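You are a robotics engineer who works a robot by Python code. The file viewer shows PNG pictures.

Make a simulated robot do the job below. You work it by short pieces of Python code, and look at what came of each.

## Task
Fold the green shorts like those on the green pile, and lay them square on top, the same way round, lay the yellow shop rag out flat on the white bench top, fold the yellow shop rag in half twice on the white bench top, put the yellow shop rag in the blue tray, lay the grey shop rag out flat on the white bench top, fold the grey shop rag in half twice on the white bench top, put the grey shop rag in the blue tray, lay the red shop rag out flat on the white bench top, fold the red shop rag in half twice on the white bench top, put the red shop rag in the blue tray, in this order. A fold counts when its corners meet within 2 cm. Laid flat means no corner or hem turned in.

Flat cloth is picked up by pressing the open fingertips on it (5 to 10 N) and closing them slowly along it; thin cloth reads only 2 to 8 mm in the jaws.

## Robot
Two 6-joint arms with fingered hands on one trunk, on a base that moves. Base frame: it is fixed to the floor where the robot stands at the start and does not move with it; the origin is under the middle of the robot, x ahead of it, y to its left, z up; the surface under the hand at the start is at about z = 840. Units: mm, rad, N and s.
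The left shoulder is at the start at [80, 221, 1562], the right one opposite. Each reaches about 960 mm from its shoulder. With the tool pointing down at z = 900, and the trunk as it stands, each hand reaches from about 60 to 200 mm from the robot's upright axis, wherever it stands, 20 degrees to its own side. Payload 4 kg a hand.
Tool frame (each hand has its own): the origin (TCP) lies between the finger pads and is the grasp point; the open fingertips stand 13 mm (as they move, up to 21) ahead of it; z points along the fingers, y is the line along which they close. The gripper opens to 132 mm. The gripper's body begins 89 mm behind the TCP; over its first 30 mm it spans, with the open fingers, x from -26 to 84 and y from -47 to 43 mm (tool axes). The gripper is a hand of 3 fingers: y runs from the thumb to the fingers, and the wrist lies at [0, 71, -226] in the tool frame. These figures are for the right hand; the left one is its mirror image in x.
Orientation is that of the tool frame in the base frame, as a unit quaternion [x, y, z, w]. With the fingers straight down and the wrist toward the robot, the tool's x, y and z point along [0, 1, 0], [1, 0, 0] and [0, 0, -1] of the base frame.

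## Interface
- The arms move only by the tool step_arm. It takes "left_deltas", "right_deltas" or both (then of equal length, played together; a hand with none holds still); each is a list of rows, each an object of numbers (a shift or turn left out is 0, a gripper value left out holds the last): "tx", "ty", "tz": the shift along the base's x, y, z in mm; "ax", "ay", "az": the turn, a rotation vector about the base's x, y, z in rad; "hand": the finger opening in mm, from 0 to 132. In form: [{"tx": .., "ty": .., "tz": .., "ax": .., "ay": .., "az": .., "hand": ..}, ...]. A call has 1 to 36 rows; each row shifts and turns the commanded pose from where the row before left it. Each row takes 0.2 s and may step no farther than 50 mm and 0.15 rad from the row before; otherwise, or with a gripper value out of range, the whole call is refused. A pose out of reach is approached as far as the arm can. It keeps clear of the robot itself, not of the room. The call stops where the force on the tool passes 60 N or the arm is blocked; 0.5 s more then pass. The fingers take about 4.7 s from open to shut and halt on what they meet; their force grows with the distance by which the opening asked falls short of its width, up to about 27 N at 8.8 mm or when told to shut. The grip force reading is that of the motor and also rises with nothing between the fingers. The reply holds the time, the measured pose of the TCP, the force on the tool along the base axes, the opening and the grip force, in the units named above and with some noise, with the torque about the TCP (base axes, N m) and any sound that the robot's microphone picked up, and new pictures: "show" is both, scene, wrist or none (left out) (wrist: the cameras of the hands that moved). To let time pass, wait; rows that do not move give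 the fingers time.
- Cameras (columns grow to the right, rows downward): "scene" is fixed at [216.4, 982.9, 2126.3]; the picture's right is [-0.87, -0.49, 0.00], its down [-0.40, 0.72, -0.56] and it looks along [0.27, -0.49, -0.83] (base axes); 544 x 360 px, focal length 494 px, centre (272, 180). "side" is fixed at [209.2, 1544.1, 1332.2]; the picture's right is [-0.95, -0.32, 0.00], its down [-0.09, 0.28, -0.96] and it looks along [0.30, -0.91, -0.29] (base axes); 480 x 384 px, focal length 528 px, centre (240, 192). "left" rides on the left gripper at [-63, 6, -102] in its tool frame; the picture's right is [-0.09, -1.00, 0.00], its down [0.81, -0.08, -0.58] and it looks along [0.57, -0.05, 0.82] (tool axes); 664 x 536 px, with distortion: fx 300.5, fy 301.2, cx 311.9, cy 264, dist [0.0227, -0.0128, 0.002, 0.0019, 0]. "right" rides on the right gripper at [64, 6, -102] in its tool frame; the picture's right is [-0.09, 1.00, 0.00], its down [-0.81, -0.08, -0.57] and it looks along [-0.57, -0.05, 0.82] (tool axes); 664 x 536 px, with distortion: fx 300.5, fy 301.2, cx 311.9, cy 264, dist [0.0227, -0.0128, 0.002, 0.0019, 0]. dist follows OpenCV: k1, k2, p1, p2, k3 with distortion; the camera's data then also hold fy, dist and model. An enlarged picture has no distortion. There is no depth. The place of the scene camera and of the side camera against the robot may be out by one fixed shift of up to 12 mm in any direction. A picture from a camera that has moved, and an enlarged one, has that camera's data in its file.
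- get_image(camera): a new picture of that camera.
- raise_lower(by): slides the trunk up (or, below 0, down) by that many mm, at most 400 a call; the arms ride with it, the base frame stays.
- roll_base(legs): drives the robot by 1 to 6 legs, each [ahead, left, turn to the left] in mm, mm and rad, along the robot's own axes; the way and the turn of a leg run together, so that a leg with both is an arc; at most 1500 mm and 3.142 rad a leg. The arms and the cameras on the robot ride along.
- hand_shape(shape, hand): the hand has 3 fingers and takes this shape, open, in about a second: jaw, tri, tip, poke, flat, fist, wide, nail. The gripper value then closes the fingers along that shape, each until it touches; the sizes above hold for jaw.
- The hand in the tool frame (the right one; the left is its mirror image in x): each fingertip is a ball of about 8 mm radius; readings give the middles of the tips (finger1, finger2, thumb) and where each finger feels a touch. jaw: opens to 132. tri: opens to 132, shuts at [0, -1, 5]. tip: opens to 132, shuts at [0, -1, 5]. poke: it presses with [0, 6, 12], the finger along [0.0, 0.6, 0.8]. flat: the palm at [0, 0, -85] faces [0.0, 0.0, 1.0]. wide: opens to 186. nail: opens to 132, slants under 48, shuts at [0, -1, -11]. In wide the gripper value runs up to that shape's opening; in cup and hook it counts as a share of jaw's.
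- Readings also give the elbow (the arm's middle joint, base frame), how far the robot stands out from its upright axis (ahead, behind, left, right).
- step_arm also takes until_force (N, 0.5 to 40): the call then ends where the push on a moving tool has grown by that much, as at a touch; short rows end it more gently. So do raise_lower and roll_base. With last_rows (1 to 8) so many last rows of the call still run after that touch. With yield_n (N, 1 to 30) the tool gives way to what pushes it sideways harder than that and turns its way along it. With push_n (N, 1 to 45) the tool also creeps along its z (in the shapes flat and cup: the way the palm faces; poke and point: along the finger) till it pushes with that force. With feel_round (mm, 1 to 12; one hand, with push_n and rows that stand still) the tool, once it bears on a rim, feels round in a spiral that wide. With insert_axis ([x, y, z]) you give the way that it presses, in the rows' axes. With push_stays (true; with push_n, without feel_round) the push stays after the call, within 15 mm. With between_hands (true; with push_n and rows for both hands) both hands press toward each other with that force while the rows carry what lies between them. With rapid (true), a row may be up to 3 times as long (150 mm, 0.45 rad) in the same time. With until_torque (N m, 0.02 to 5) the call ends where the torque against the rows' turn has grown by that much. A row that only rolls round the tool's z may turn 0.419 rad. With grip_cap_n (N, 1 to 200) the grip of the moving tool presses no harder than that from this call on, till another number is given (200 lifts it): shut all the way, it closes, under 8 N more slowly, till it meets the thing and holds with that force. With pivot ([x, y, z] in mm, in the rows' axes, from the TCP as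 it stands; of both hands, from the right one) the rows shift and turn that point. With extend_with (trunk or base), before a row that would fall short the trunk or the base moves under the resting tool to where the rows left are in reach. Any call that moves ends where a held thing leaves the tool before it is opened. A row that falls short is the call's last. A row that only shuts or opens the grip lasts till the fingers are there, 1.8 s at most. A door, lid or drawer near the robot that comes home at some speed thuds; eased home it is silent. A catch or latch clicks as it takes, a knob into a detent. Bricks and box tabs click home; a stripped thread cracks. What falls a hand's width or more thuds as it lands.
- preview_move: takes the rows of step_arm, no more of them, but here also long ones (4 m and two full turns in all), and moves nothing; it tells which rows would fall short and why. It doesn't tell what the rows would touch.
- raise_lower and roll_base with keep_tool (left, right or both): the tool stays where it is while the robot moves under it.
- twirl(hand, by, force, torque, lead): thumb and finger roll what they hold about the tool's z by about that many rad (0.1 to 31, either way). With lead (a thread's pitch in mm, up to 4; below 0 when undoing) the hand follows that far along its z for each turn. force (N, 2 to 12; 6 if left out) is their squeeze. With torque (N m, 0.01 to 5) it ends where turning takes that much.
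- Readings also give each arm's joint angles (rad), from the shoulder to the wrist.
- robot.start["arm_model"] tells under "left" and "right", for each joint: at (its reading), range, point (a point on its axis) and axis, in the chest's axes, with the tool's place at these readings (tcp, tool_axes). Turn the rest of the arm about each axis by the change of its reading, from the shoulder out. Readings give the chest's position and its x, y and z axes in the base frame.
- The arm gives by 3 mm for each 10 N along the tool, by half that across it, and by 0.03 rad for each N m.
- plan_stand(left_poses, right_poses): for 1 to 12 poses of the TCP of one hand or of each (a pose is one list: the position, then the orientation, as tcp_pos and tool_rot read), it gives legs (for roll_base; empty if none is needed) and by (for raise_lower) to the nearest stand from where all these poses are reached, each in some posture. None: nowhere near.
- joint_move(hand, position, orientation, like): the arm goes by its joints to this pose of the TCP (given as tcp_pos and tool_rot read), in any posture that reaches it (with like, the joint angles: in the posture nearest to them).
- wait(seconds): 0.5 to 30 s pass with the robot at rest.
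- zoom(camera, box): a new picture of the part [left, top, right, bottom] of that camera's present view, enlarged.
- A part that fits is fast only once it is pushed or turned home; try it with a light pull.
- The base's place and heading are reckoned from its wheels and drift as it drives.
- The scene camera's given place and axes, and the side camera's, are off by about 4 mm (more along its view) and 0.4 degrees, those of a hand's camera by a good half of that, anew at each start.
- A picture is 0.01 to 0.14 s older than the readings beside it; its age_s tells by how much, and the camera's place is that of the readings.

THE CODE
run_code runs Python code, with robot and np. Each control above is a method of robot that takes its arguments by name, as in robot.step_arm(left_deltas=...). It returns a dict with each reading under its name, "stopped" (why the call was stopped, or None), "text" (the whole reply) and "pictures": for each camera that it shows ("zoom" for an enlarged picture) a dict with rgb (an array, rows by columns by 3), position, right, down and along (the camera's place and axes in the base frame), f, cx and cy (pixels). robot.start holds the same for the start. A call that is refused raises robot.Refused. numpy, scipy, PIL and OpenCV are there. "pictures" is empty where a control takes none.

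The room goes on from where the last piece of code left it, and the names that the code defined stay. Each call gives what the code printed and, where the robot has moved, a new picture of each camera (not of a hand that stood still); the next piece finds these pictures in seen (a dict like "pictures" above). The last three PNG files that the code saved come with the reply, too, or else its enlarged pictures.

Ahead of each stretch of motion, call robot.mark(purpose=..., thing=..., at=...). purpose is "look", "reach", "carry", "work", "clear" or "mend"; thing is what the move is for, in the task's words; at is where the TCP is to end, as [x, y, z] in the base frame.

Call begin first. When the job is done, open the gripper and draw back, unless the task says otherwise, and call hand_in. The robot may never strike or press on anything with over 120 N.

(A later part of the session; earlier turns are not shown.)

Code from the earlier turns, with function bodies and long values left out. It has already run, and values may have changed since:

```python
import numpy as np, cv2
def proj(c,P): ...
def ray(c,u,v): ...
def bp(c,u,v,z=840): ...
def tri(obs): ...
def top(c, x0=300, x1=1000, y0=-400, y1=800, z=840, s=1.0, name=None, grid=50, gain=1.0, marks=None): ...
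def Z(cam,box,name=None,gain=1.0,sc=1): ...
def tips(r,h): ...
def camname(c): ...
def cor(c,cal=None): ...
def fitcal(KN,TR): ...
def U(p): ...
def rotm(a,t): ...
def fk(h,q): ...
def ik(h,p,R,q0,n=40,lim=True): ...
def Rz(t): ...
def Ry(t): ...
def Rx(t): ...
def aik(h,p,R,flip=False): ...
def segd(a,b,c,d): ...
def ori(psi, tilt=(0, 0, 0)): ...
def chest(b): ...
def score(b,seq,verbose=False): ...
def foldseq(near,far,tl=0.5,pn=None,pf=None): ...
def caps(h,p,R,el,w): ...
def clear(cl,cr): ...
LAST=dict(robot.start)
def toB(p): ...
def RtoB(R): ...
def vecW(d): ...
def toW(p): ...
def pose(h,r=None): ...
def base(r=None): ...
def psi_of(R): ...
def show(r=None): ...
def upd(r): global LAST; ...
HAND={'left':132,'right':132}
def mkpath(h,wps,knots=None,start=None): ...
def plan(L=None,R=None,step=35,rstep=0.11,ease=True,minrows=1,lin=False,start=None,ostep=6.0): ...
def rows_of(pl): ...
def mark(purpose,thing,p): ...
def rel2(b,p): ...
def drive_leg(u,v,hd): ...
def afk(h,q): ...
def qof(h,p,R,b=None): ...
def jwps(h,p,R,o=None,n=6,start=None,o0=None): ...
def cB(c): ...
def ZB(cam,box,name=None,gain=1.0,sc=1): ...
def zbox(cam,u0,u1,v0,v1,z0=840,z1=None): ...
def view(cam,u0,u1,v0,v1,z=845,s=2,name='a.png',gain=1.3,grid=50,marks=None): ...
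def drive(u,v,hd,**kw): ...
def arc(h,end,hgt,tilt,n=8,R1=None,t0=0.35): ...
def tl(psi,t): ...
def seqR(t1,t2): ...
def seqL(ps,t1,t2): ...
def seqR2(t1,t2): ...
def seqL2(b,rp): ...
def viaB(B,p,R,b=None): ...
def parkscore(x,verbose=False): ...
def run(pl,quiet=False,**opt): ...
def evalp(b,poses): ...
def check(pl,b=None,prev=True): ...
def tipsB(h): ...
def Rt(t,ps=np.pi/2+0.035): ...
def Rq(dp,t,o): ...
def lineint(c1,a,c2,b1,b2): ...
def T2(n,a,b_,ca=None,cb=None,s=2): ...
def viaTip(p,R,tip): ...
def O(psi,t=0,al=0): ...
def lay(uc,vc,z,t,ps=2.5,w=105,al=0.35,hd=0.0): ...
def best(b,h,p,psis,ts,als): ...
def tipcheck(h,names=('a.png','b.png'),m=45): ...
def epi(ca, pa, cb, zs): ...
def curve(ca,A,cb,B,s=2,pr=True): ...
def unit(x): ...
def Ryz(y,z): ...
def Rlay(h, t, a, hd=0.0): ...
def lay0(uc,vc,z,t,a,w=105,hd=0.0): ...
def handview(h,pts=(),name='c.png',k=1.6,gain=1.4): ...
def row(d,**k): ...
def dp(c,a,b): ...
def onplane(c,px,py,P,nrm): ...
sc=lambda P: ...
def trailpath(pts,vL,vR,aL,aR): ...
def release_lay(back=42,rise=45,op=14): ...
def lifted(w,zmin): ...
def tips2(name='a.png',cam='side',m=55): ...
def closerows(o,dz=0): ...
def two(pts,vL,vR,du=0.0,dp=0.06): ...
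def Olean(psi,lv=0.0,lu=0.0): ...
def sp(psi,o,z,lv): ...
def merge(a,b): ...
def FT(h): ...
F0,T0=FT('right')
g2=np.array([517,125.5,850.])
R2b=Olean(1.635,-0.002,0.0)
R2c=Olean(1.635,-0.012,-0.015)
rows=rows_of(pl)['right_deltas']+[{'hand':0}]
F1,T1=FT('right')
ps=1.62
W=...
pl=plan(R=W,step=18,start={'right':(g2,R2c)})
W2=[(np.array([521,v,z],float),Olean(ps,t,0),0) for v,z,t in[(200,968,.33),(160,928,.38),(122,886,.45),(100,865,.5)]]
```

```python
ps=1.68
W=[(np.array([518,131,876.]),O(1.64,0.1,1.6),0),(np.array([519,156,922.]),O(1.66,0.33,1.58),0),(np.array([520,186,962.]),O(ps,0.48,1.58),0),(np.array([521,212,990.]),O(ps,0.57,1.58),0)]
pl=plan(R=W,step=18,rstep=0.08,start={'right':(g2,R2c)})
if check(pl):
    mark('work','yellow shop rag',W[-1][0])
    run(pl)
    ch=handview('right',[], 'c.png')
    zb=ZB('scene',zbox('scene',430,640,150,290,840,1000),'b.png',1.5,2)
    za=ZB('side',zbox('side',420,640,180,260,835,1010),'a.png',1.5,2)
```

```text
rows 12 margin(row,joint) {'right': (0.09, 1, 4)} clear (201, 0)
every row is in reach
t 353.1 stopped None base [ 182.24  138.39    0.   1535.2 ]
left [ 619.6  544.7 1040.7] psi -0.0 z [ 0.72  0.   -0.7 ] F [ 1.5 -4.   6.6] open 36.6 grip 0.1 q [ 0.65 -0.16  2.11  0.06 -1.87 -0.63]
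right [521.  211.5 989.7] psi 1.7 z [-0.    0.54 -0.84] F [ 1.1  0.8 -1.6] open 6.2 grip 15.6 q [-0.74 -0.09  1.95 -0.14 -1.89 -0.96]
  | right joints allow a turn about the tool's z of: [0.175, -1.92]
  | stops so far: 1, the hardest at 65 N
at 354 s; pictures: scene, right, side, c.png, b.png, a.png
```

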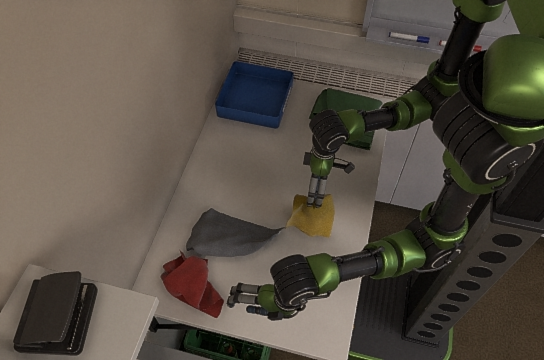

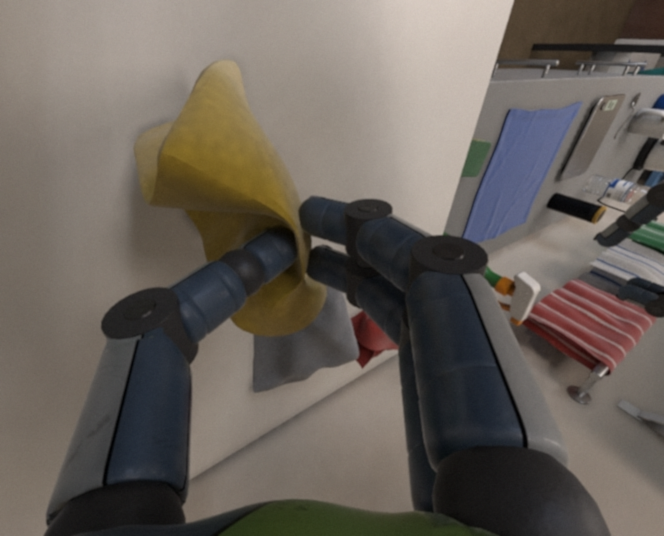

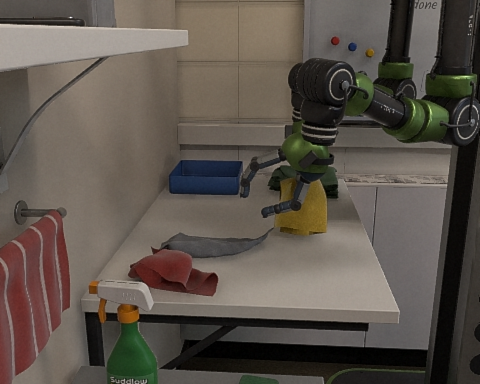

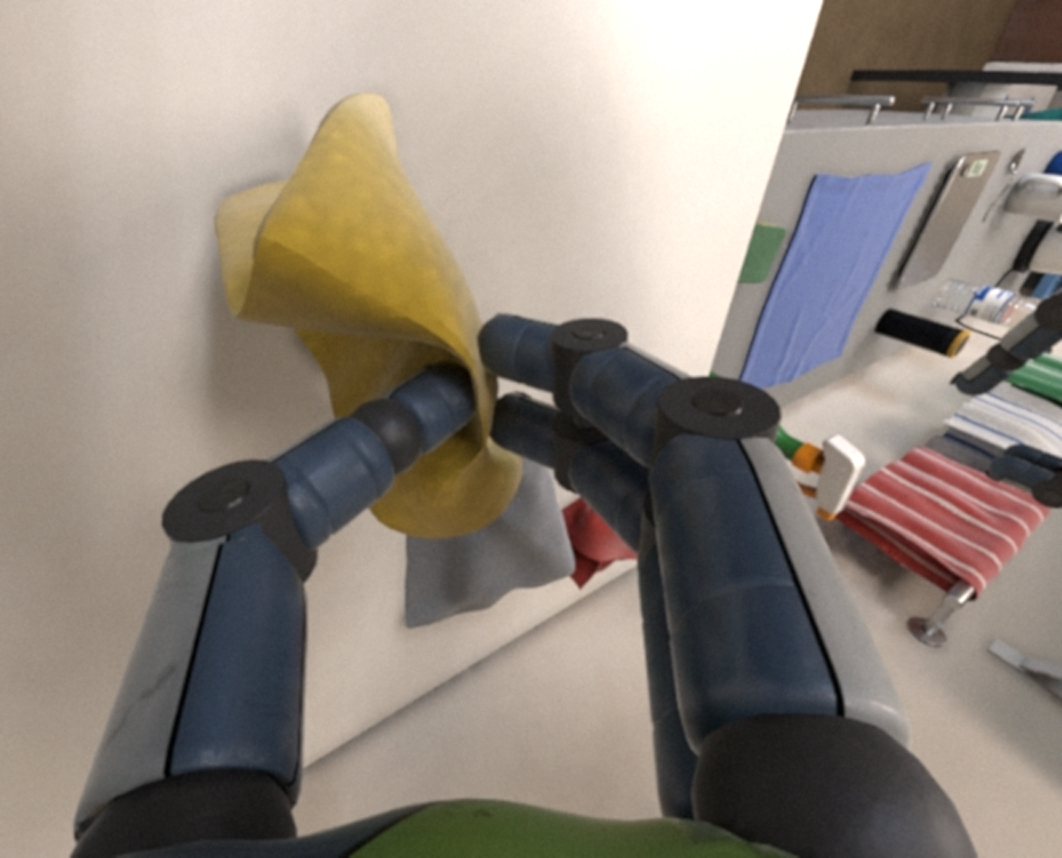

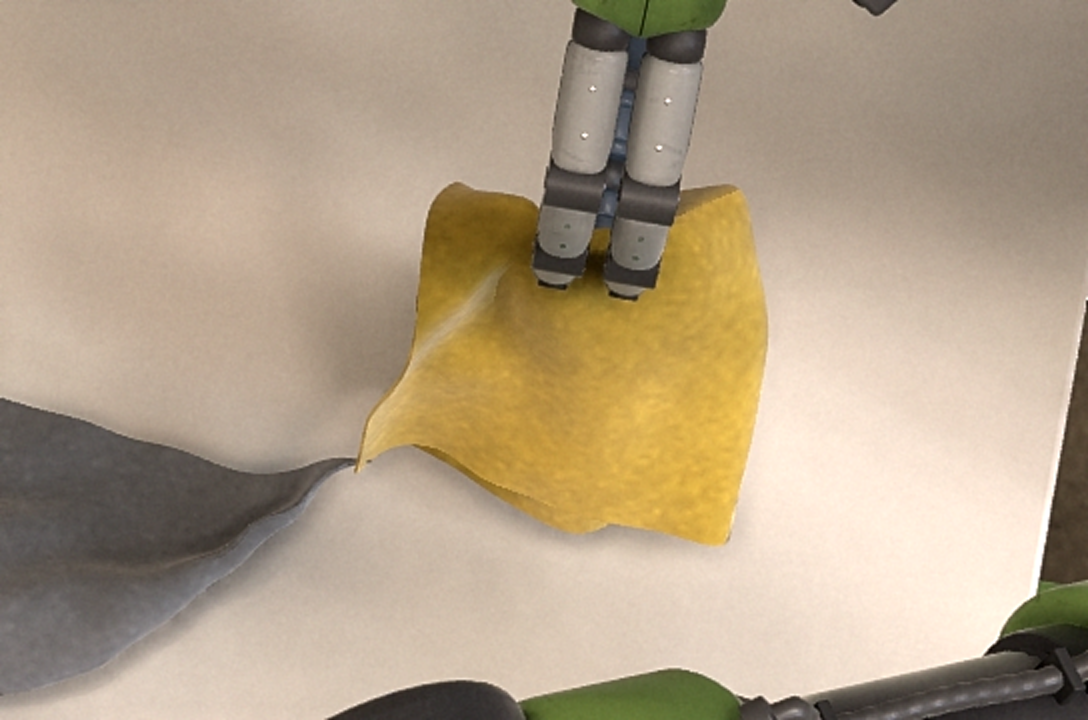

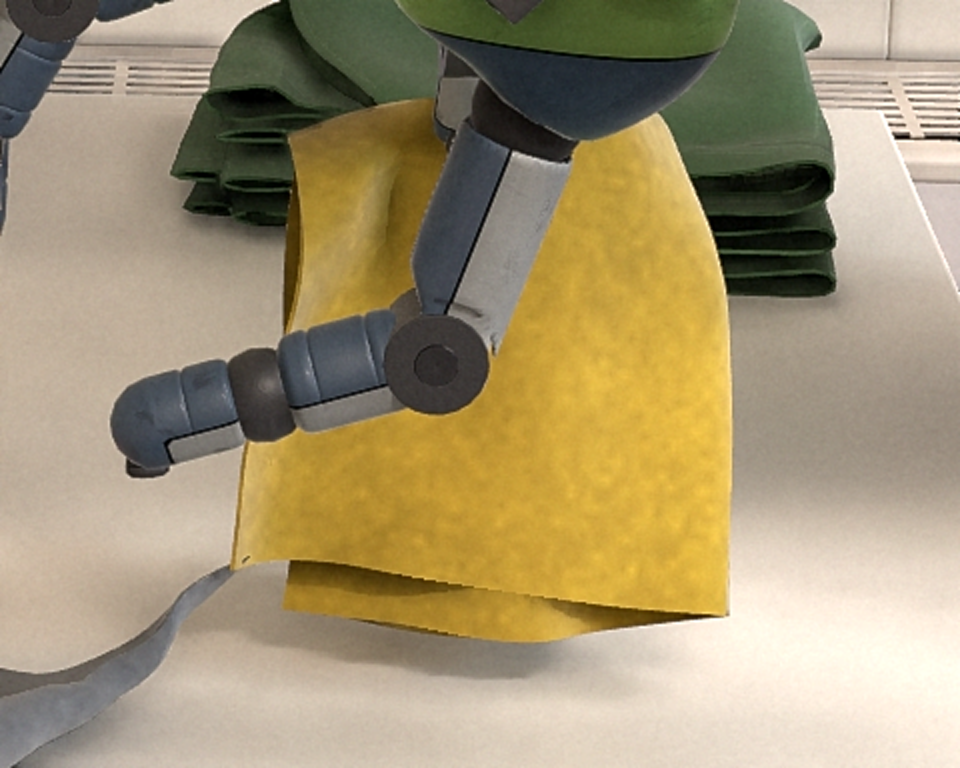

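```python
W2=[(np.array([u,v,z],float),O(ps,t,1.62),0) for u,v,z,t in[(524,192,970,.52),(529,148,929,.46),(533,106,887,.46),(536,78,865,.5)]]
pl=plan(R=W2,step=15,rstep=0.08,start={'right':W[-1][:2]})
if check(pl):
    mark('work','yellow shop rag',W2[-1][0])
    run(pl)
    ch=handview('right',[], 'c.png')
    zb=view('scene',430,680,20,300,846,3.4,'b.png')
    za=ZB('side',zbox('side',440,640,60,240,835,880),'a.png',1.5,2)
```

```text
rows 15 margin(row,joint) {'right': (0.12, 0, 4)} clear (207, 0)
every row is in reach
t 358.4 stopped None base [ 182.02  137.93    0.   1535.2 ]
left [ 619.6  544.3 1040.7] psi -0.0 z [ 0.72  0.   -0.7 ] F [ 1.4 -4.   5.6] open 36.6 grip 0.1 q [ 0.65 -0.16  2.11  0.06 -1.87 -0.62]
right [536.4  77.9 865.2] psi 1.69 z [-0.02  0.48 -0.88] F [ 0.9  1.5 -1. ] open 6.2 grip 14.6 q [-0.4  -0.22  1.71 -0.2  -1.52 -1.26]
  | right joints allow a turn about the tool's z of: [1.047, -1.396]
  | stops so far: 1, the hardest at 65 N
at 358 s; pictures: scene, right, side, c.png, b.png, a.png
```

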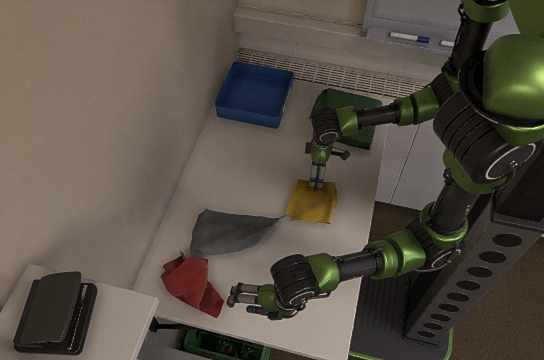

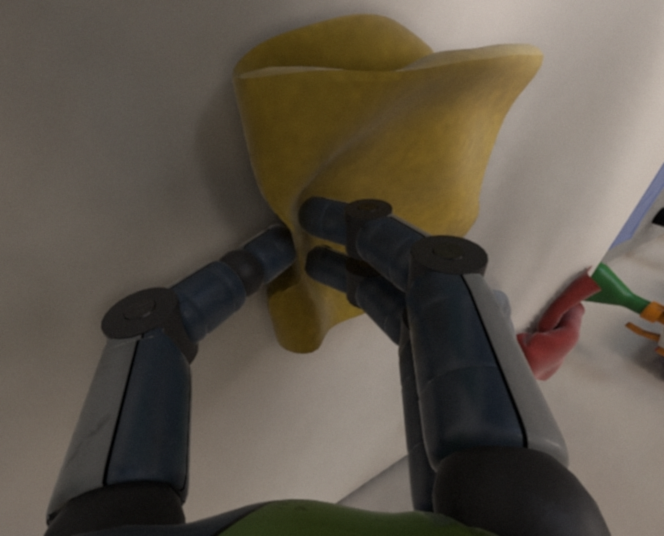

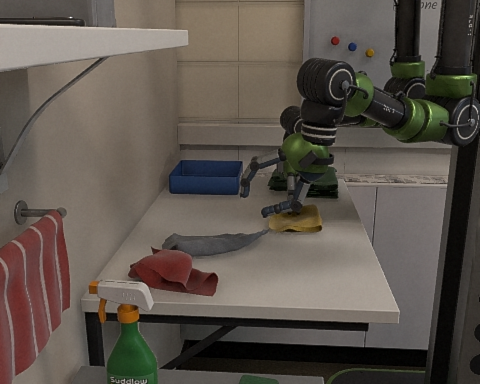

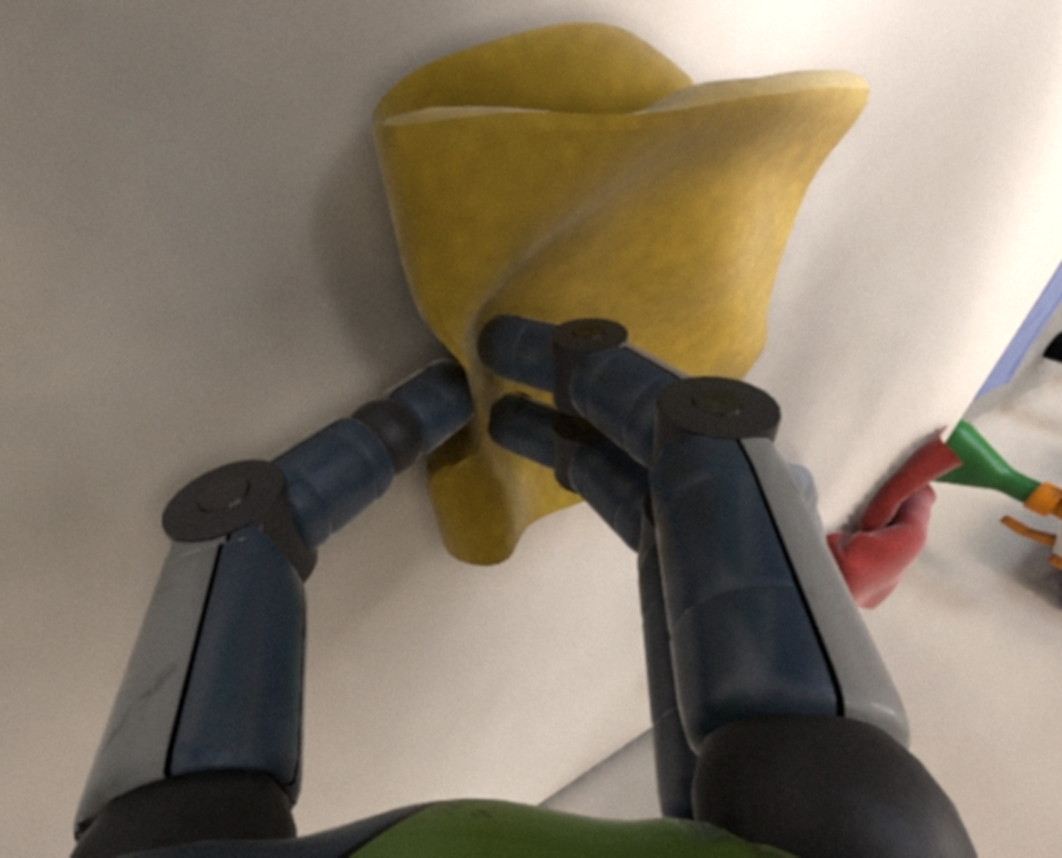

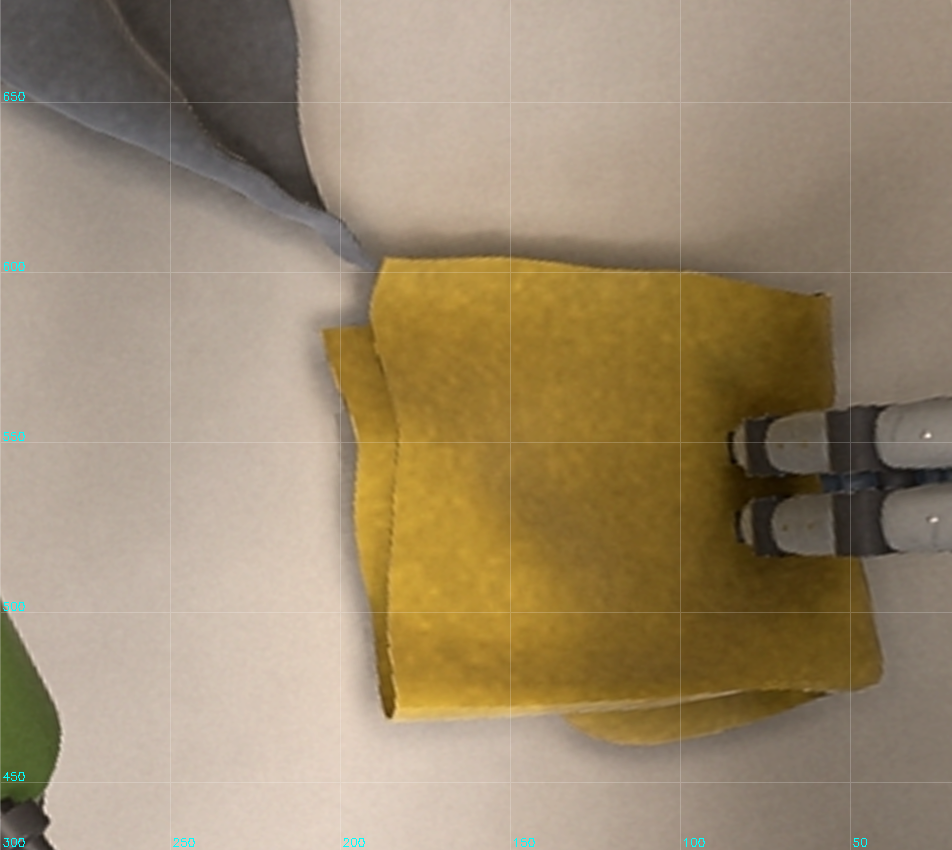

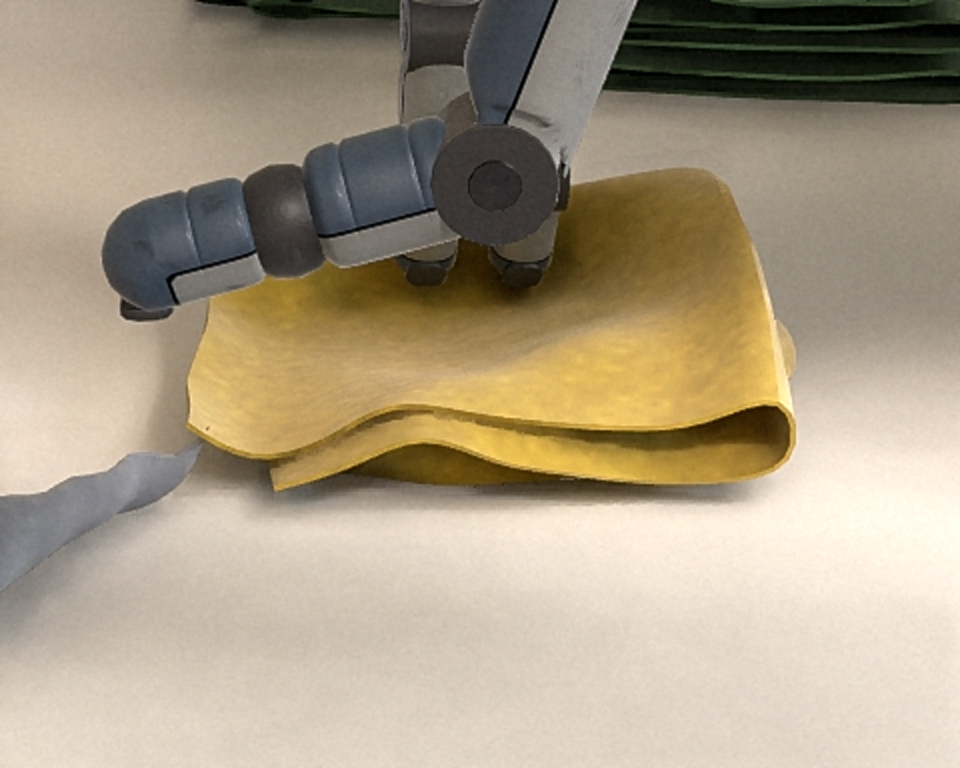

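```python
W3=[(np.array([541,92,905.]),O(1.75,0.42,1.5),0),(np.array([556,112,962.]),O(2.05,0.38,1.1),0),(np.array([580,126,1000.]),O(2.6,0.33,0.55),0),(np.array([596,130,1008.]),O(3.08,0.25,0.0),0)]
pl=plan(R=W3,step=20,rstep=0.1,start={'right':W2[-1][:2]})
ok=check(pl)
print(np.round(qof('right',*W3[-1][:2]),2))
W4=[(np.array([u,130,z],float),O(3.08,t,0),0) for u,z,t in[(570,975,.3),(535,935,.36),(492,888,.45),(462,864,.5)]]
check(plan(R=W4,step=16,start={'right':W3[-1][:2]}),prev=False)
```

```text
rows 20 margin(row,joint) {'right': (0.39, 4, 4)} clear (194, 14)
every row is in reach
[-0.79 -0.2   2.02 -0.71 -1.18 -2.23]
rows 15 margin(row,joint) {'right': (0.46, 15, 0)} clear (130, 11)
at 358 s; pictures: scene, side
```

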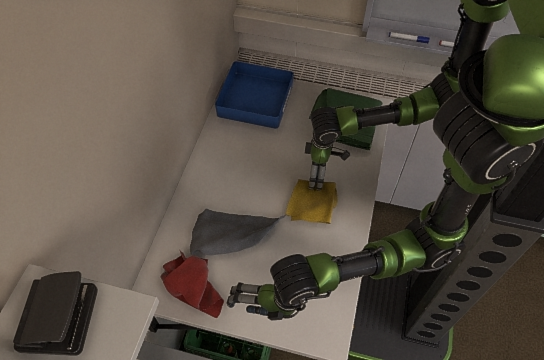

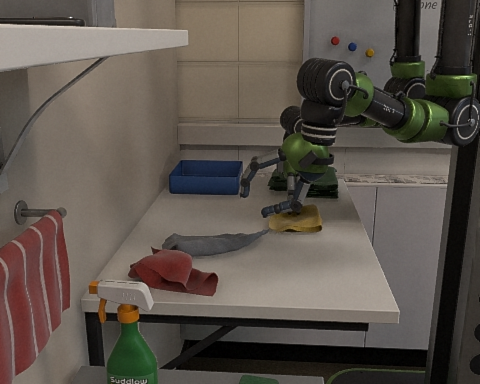

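```python
mark('mend','yellow shop rag',W3[-1][0])
run(pl)
ch=handview('right',[], 'c.png')
zb=ZB('scene',zbox('scene',500,700,40,230,840,1000),'b.png',1.5,2)
za=ZB('side',zbox('side',490,700,60,200,835,1020),'a.png',1.5,2)
```

```text
t 362.7 stopped None base [ 181.97  138.14    0.   1535.2 ]
left [ 619.6  544.5 1040.7] psi -0.0 z [ 0.72  0.   -0.7 ] F [ 1.3 -3.3  5.7] open 36.6 grip 0.1 q [ 0.65 -0.16  2.11  0.06 -1.87 -0.62]
right [ 596.4  129.4 1008.2] psi 3.08 z [ 0.25  0.   -0.97] F [ 1.9  3.  -1.3] open 6.2 grip 14.8 q [-0.8  -0.2   2.03 -0.72 -1.19 -2.22]
  | right joints allow a turn about the tool's z of: [1.222, -0.524]
  | stops so far: 1, the hardest at 65 N
at 363 s; pictures: scene, right, side, c.png, b.png, a.png
```

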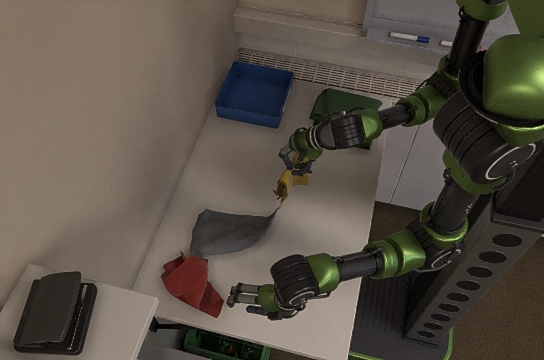

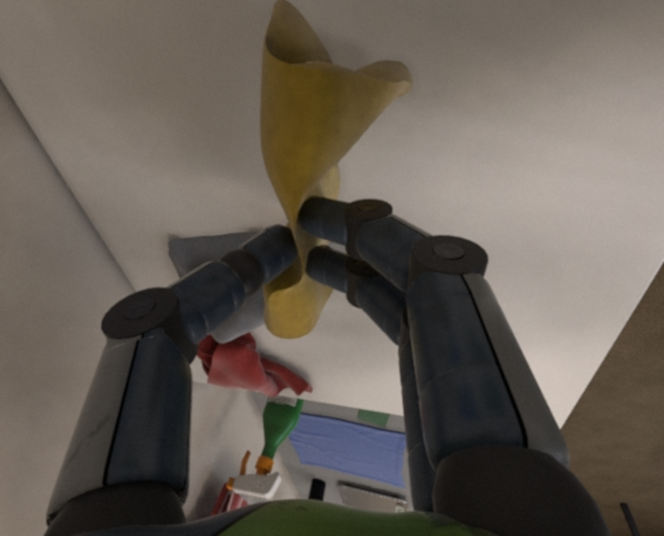

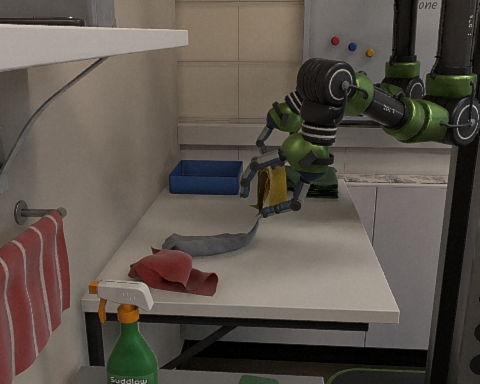

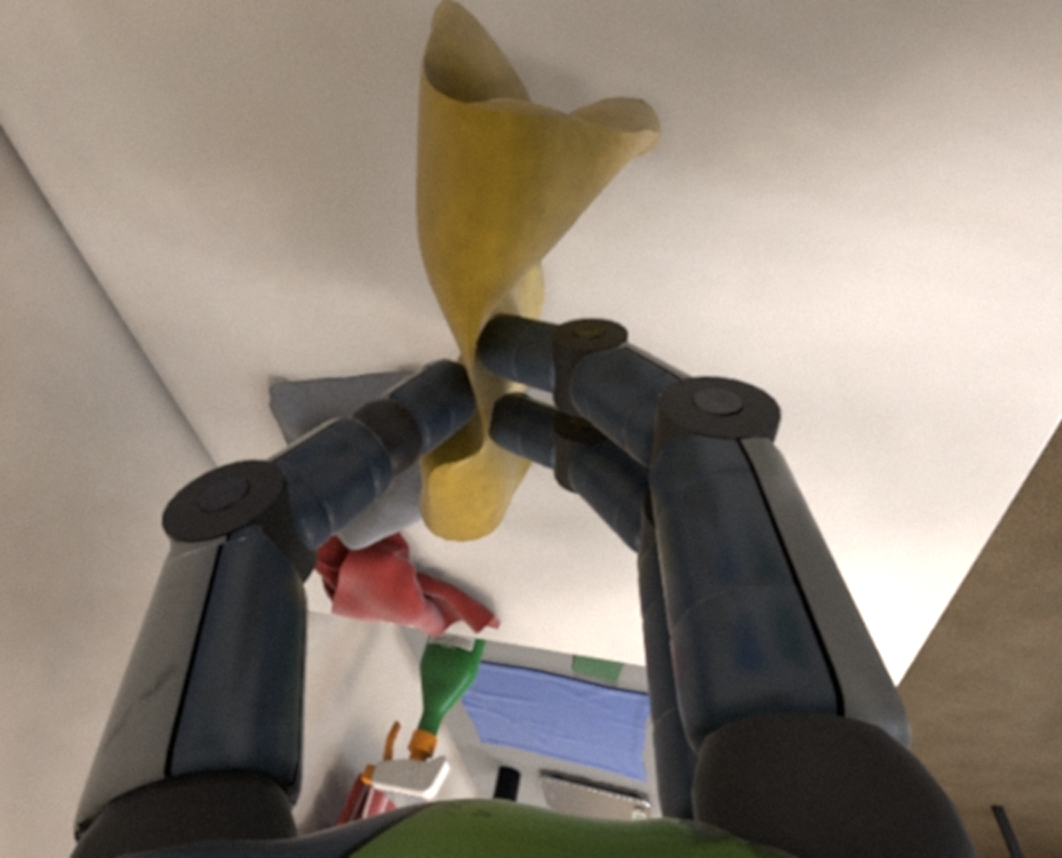

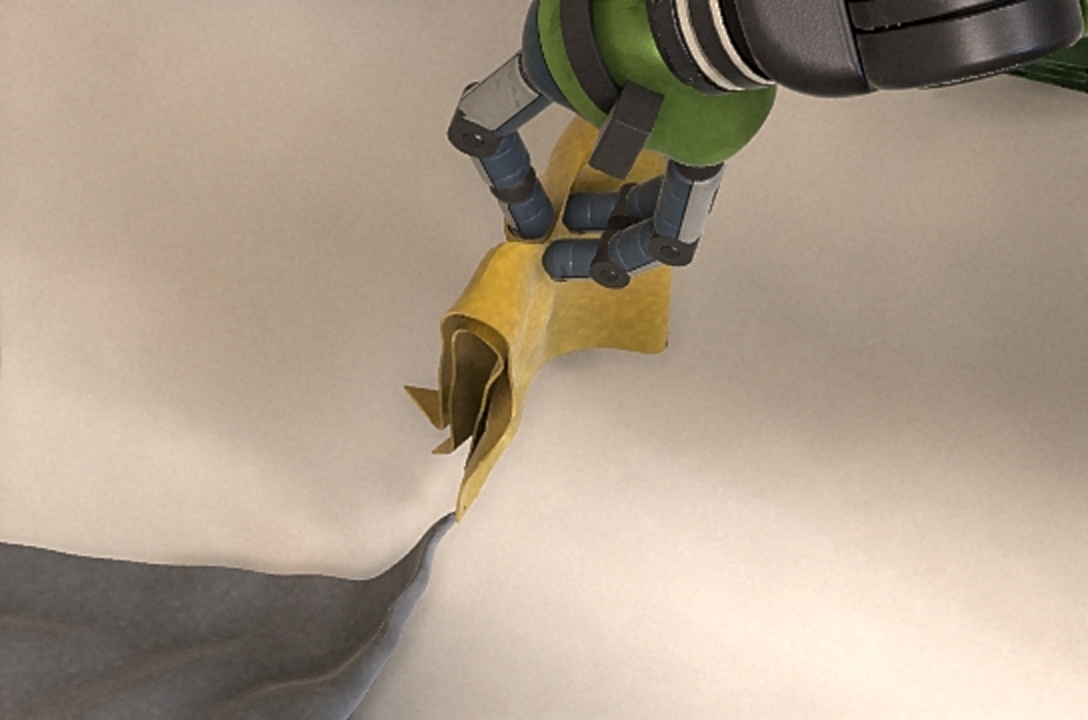

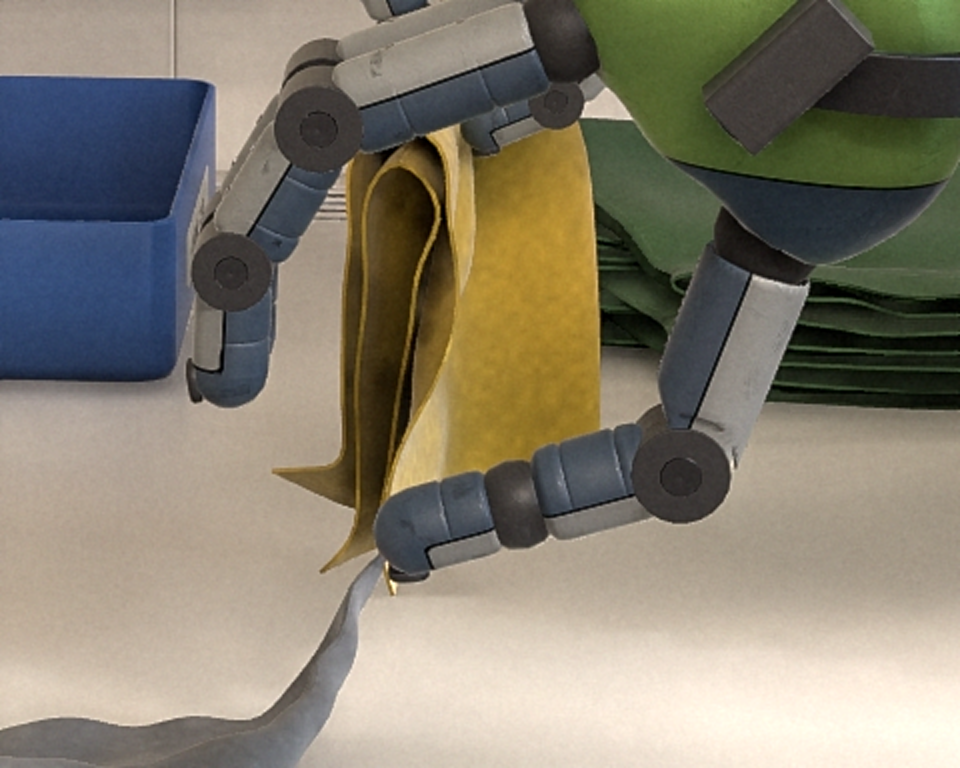

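```python
T2('inner R',(321,571),(433,452));T2('outer R',(272,470),(405,387));T2('A',(385,572),(457,520))
print('wing',tri([(zb,665/2,348/2),(ch,645/1.6,100/1.6)]))
print('wing2',tri([(zb,665/2,348/2),(ch,657/1.6,130/1.6)]))
print('W?',bp(za,392/2,595/2,870))
```

```text
inner R [638.8 161.  874.1] [0.0, 0.0]
outer R [653.7 150.1 901.1] [0.4, 0.4]
A [619.6 197.2 887.3] [0.3, 0.3]
wing (array([562.2,  81.2, 862.7]), [3.3, 3.3])
wing2 (array([559.1,  90.9, 877.8]), [1.5, 1.5])
W? [617.8 168.7 870. ]
at 363 s; pictures: none, as the robot has not moved
```

```python
W4=[(np.array([u,132,z],float),O(3.08,t,0),0) for u,z,t in[(591,980,.25),(570,965,.27),(535,948,.32),(497,915,.38),(464,882,.45),(446,865,.5)]]
pl=plan(R=W4,step=14,start={'right':W3[-1][:2]})
if check(pl):
    mark('work','yellow shop rag',W4[-1][0])
    run(pl)
    ch=handview('right',[], 'c.png')
    zb=view('scene',400,650,20,280,846,3.4,'b.png')
    za=ZB('side',zbox('side',410,620,60,220,835,880),'a.png',1.5,2)
```

```text
rows 18 margin(row,joint) {'right': (0.39, 18, 0)} clear (121, 13)
every row is in reach
t 367.4 stopped None base [ 181.61  137.93    0.   1535.2 ]
left [ 619.4  544.4 1040.9] psi -0.0 z [ 0.72  0.   -0.7 ] F [ 1.7 -3.8  5.7] open 36.6 grip 0.0 q [ 0.65 -0.16  2.11  0.06 -1.87 -0.62]
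right [446.4 131.2 865.4] psi 3.07 z [ 0.48  0.   -0.88] F [ 2.3  2.8 -0.7] open 6.4 grip 15.4 q [-1.5  -0.35  1.61 -1.22 -1.44 -1.25]
  | right joints allow a turn about the tool's z of: [4.538, -1.222]
  | stops so far: 1, the hardest at 65 N
at 368 s; pictures: scene, right, side, c.png, b.png, a.png
```

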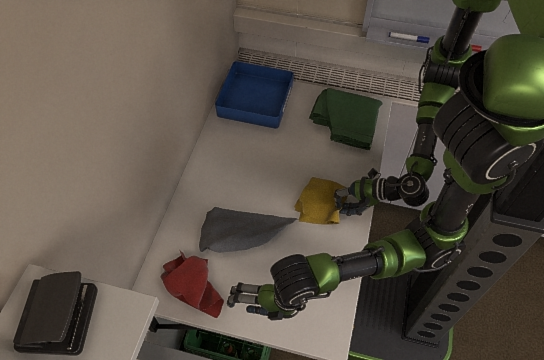

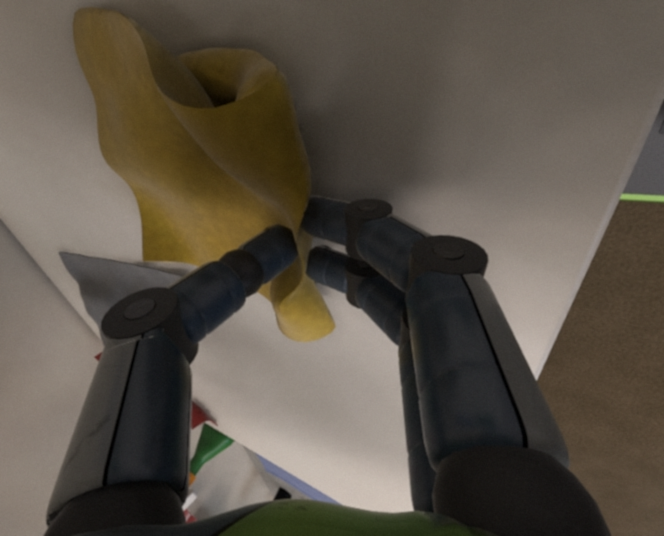

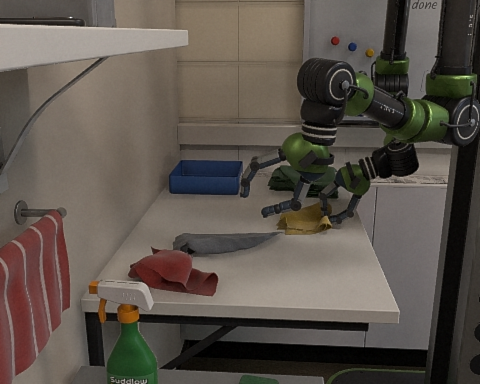

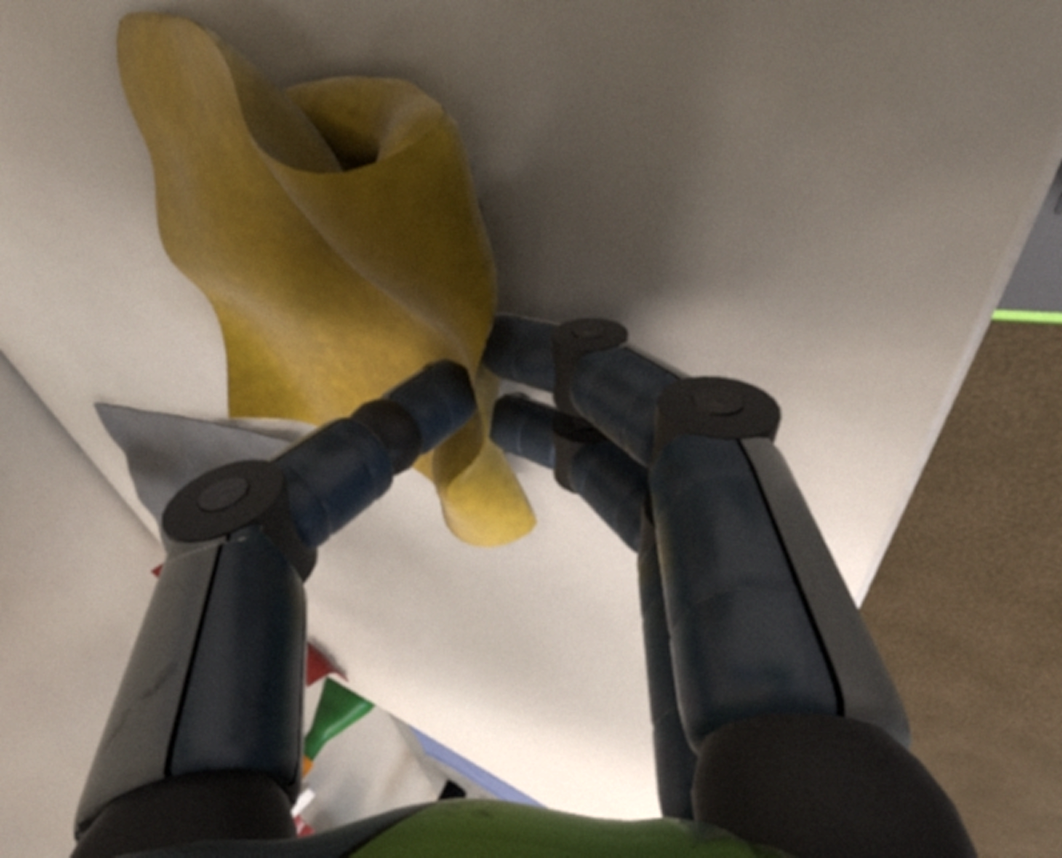

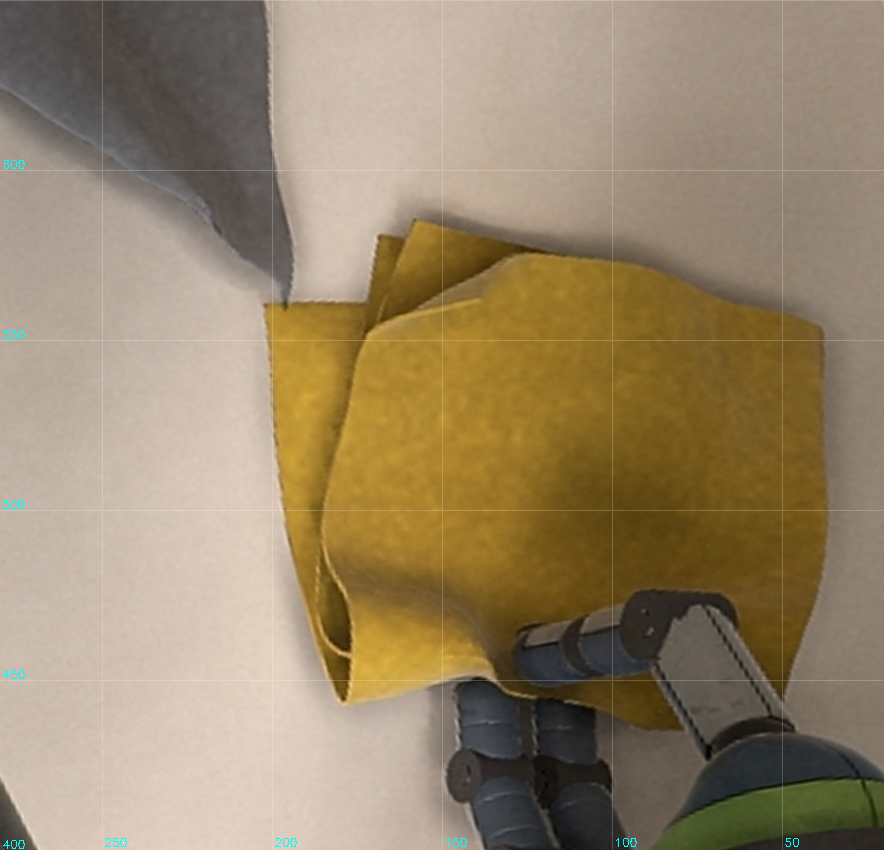

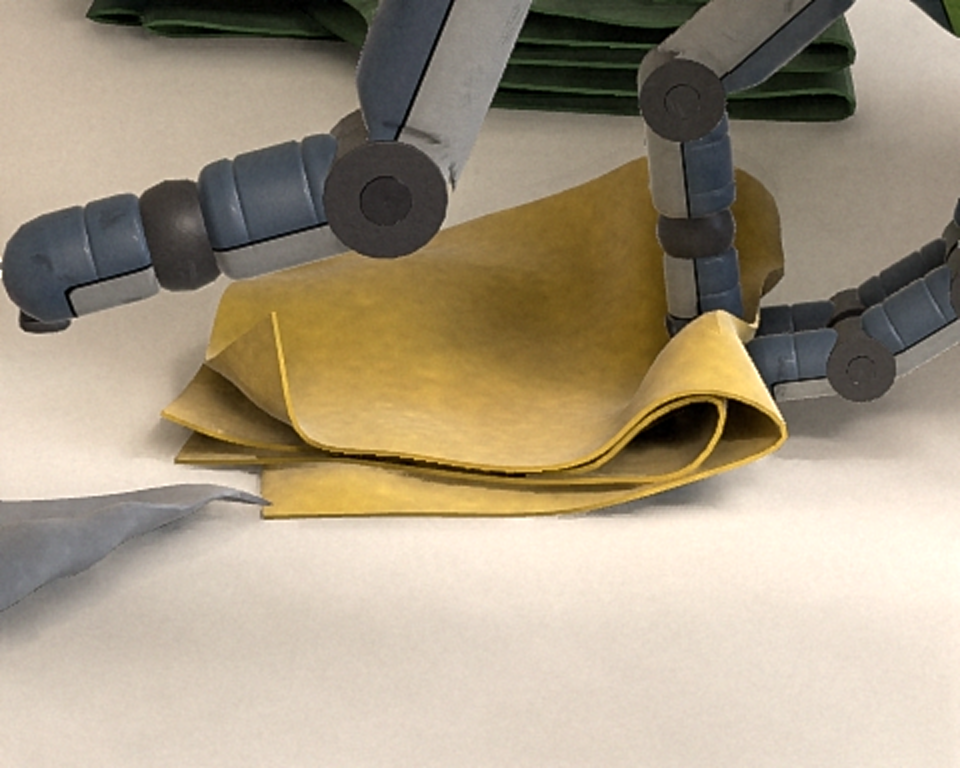

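```python
pE,RE=W4[-1][:2]
mark('mend','yellow shop rag',[560,105,915])
r=upd(robot.step_arm(right_deltas=[{'hand':18}]));HAND['right']=18
W=[(pE+[-12,0,12],O(3.08,0.42,0),24),(pE+[-12,-2,42],O(3.08,0.25,0),30),(np.array([485,120,925.]),O(3.08,0.08,0),36),(np.array([560,108,925.]),O(3.08,-0.15,0),40)]
pl=plan(R=W,step=18,start={'right':(pE,RE)})
if check(pl):
    run(pl)
    ch=handview('right',[], 'c.png')
    zb=view('scene',400,650,20,280,846,3.4,'b.png')
    za=ZB('side',zbox('side',410,620,60,220,835,880),'a.png',1.5,2)
```

```text
rows 12 margin(row,joint) {'right': (0.38, 1, 0)} clear (109, 3)
every row is in reach
t 371.4 stopped None base [ 182.04  138.02    0.   1535.2 ]
left [ 619.3  544.5 1040.8] psi -0.0 z [ 0.72  0.   -0.7 ] F [ 1.8 -4.3  6.2] open 36.6 grip 0.1 q [ 0.65 -0.17  2.11  0.06 -1.87 -0.63]
right [559.4 107.5 924.6] psi 3.08 z [-0.16  0.   -0.99] F [ 1.7  2.7 -1.7] open 39.1 grip 0.0 q [-0.64 -0.15  1.83 -0.36 -1.27 -2.41]
  | right joints allow a turn about the tool's z of: [1.222, -0.349]
  | stops so far: 1, the hardest at 65 N
at 371 s; pictures: scene, right, side, c.png, b.png, a.png
```

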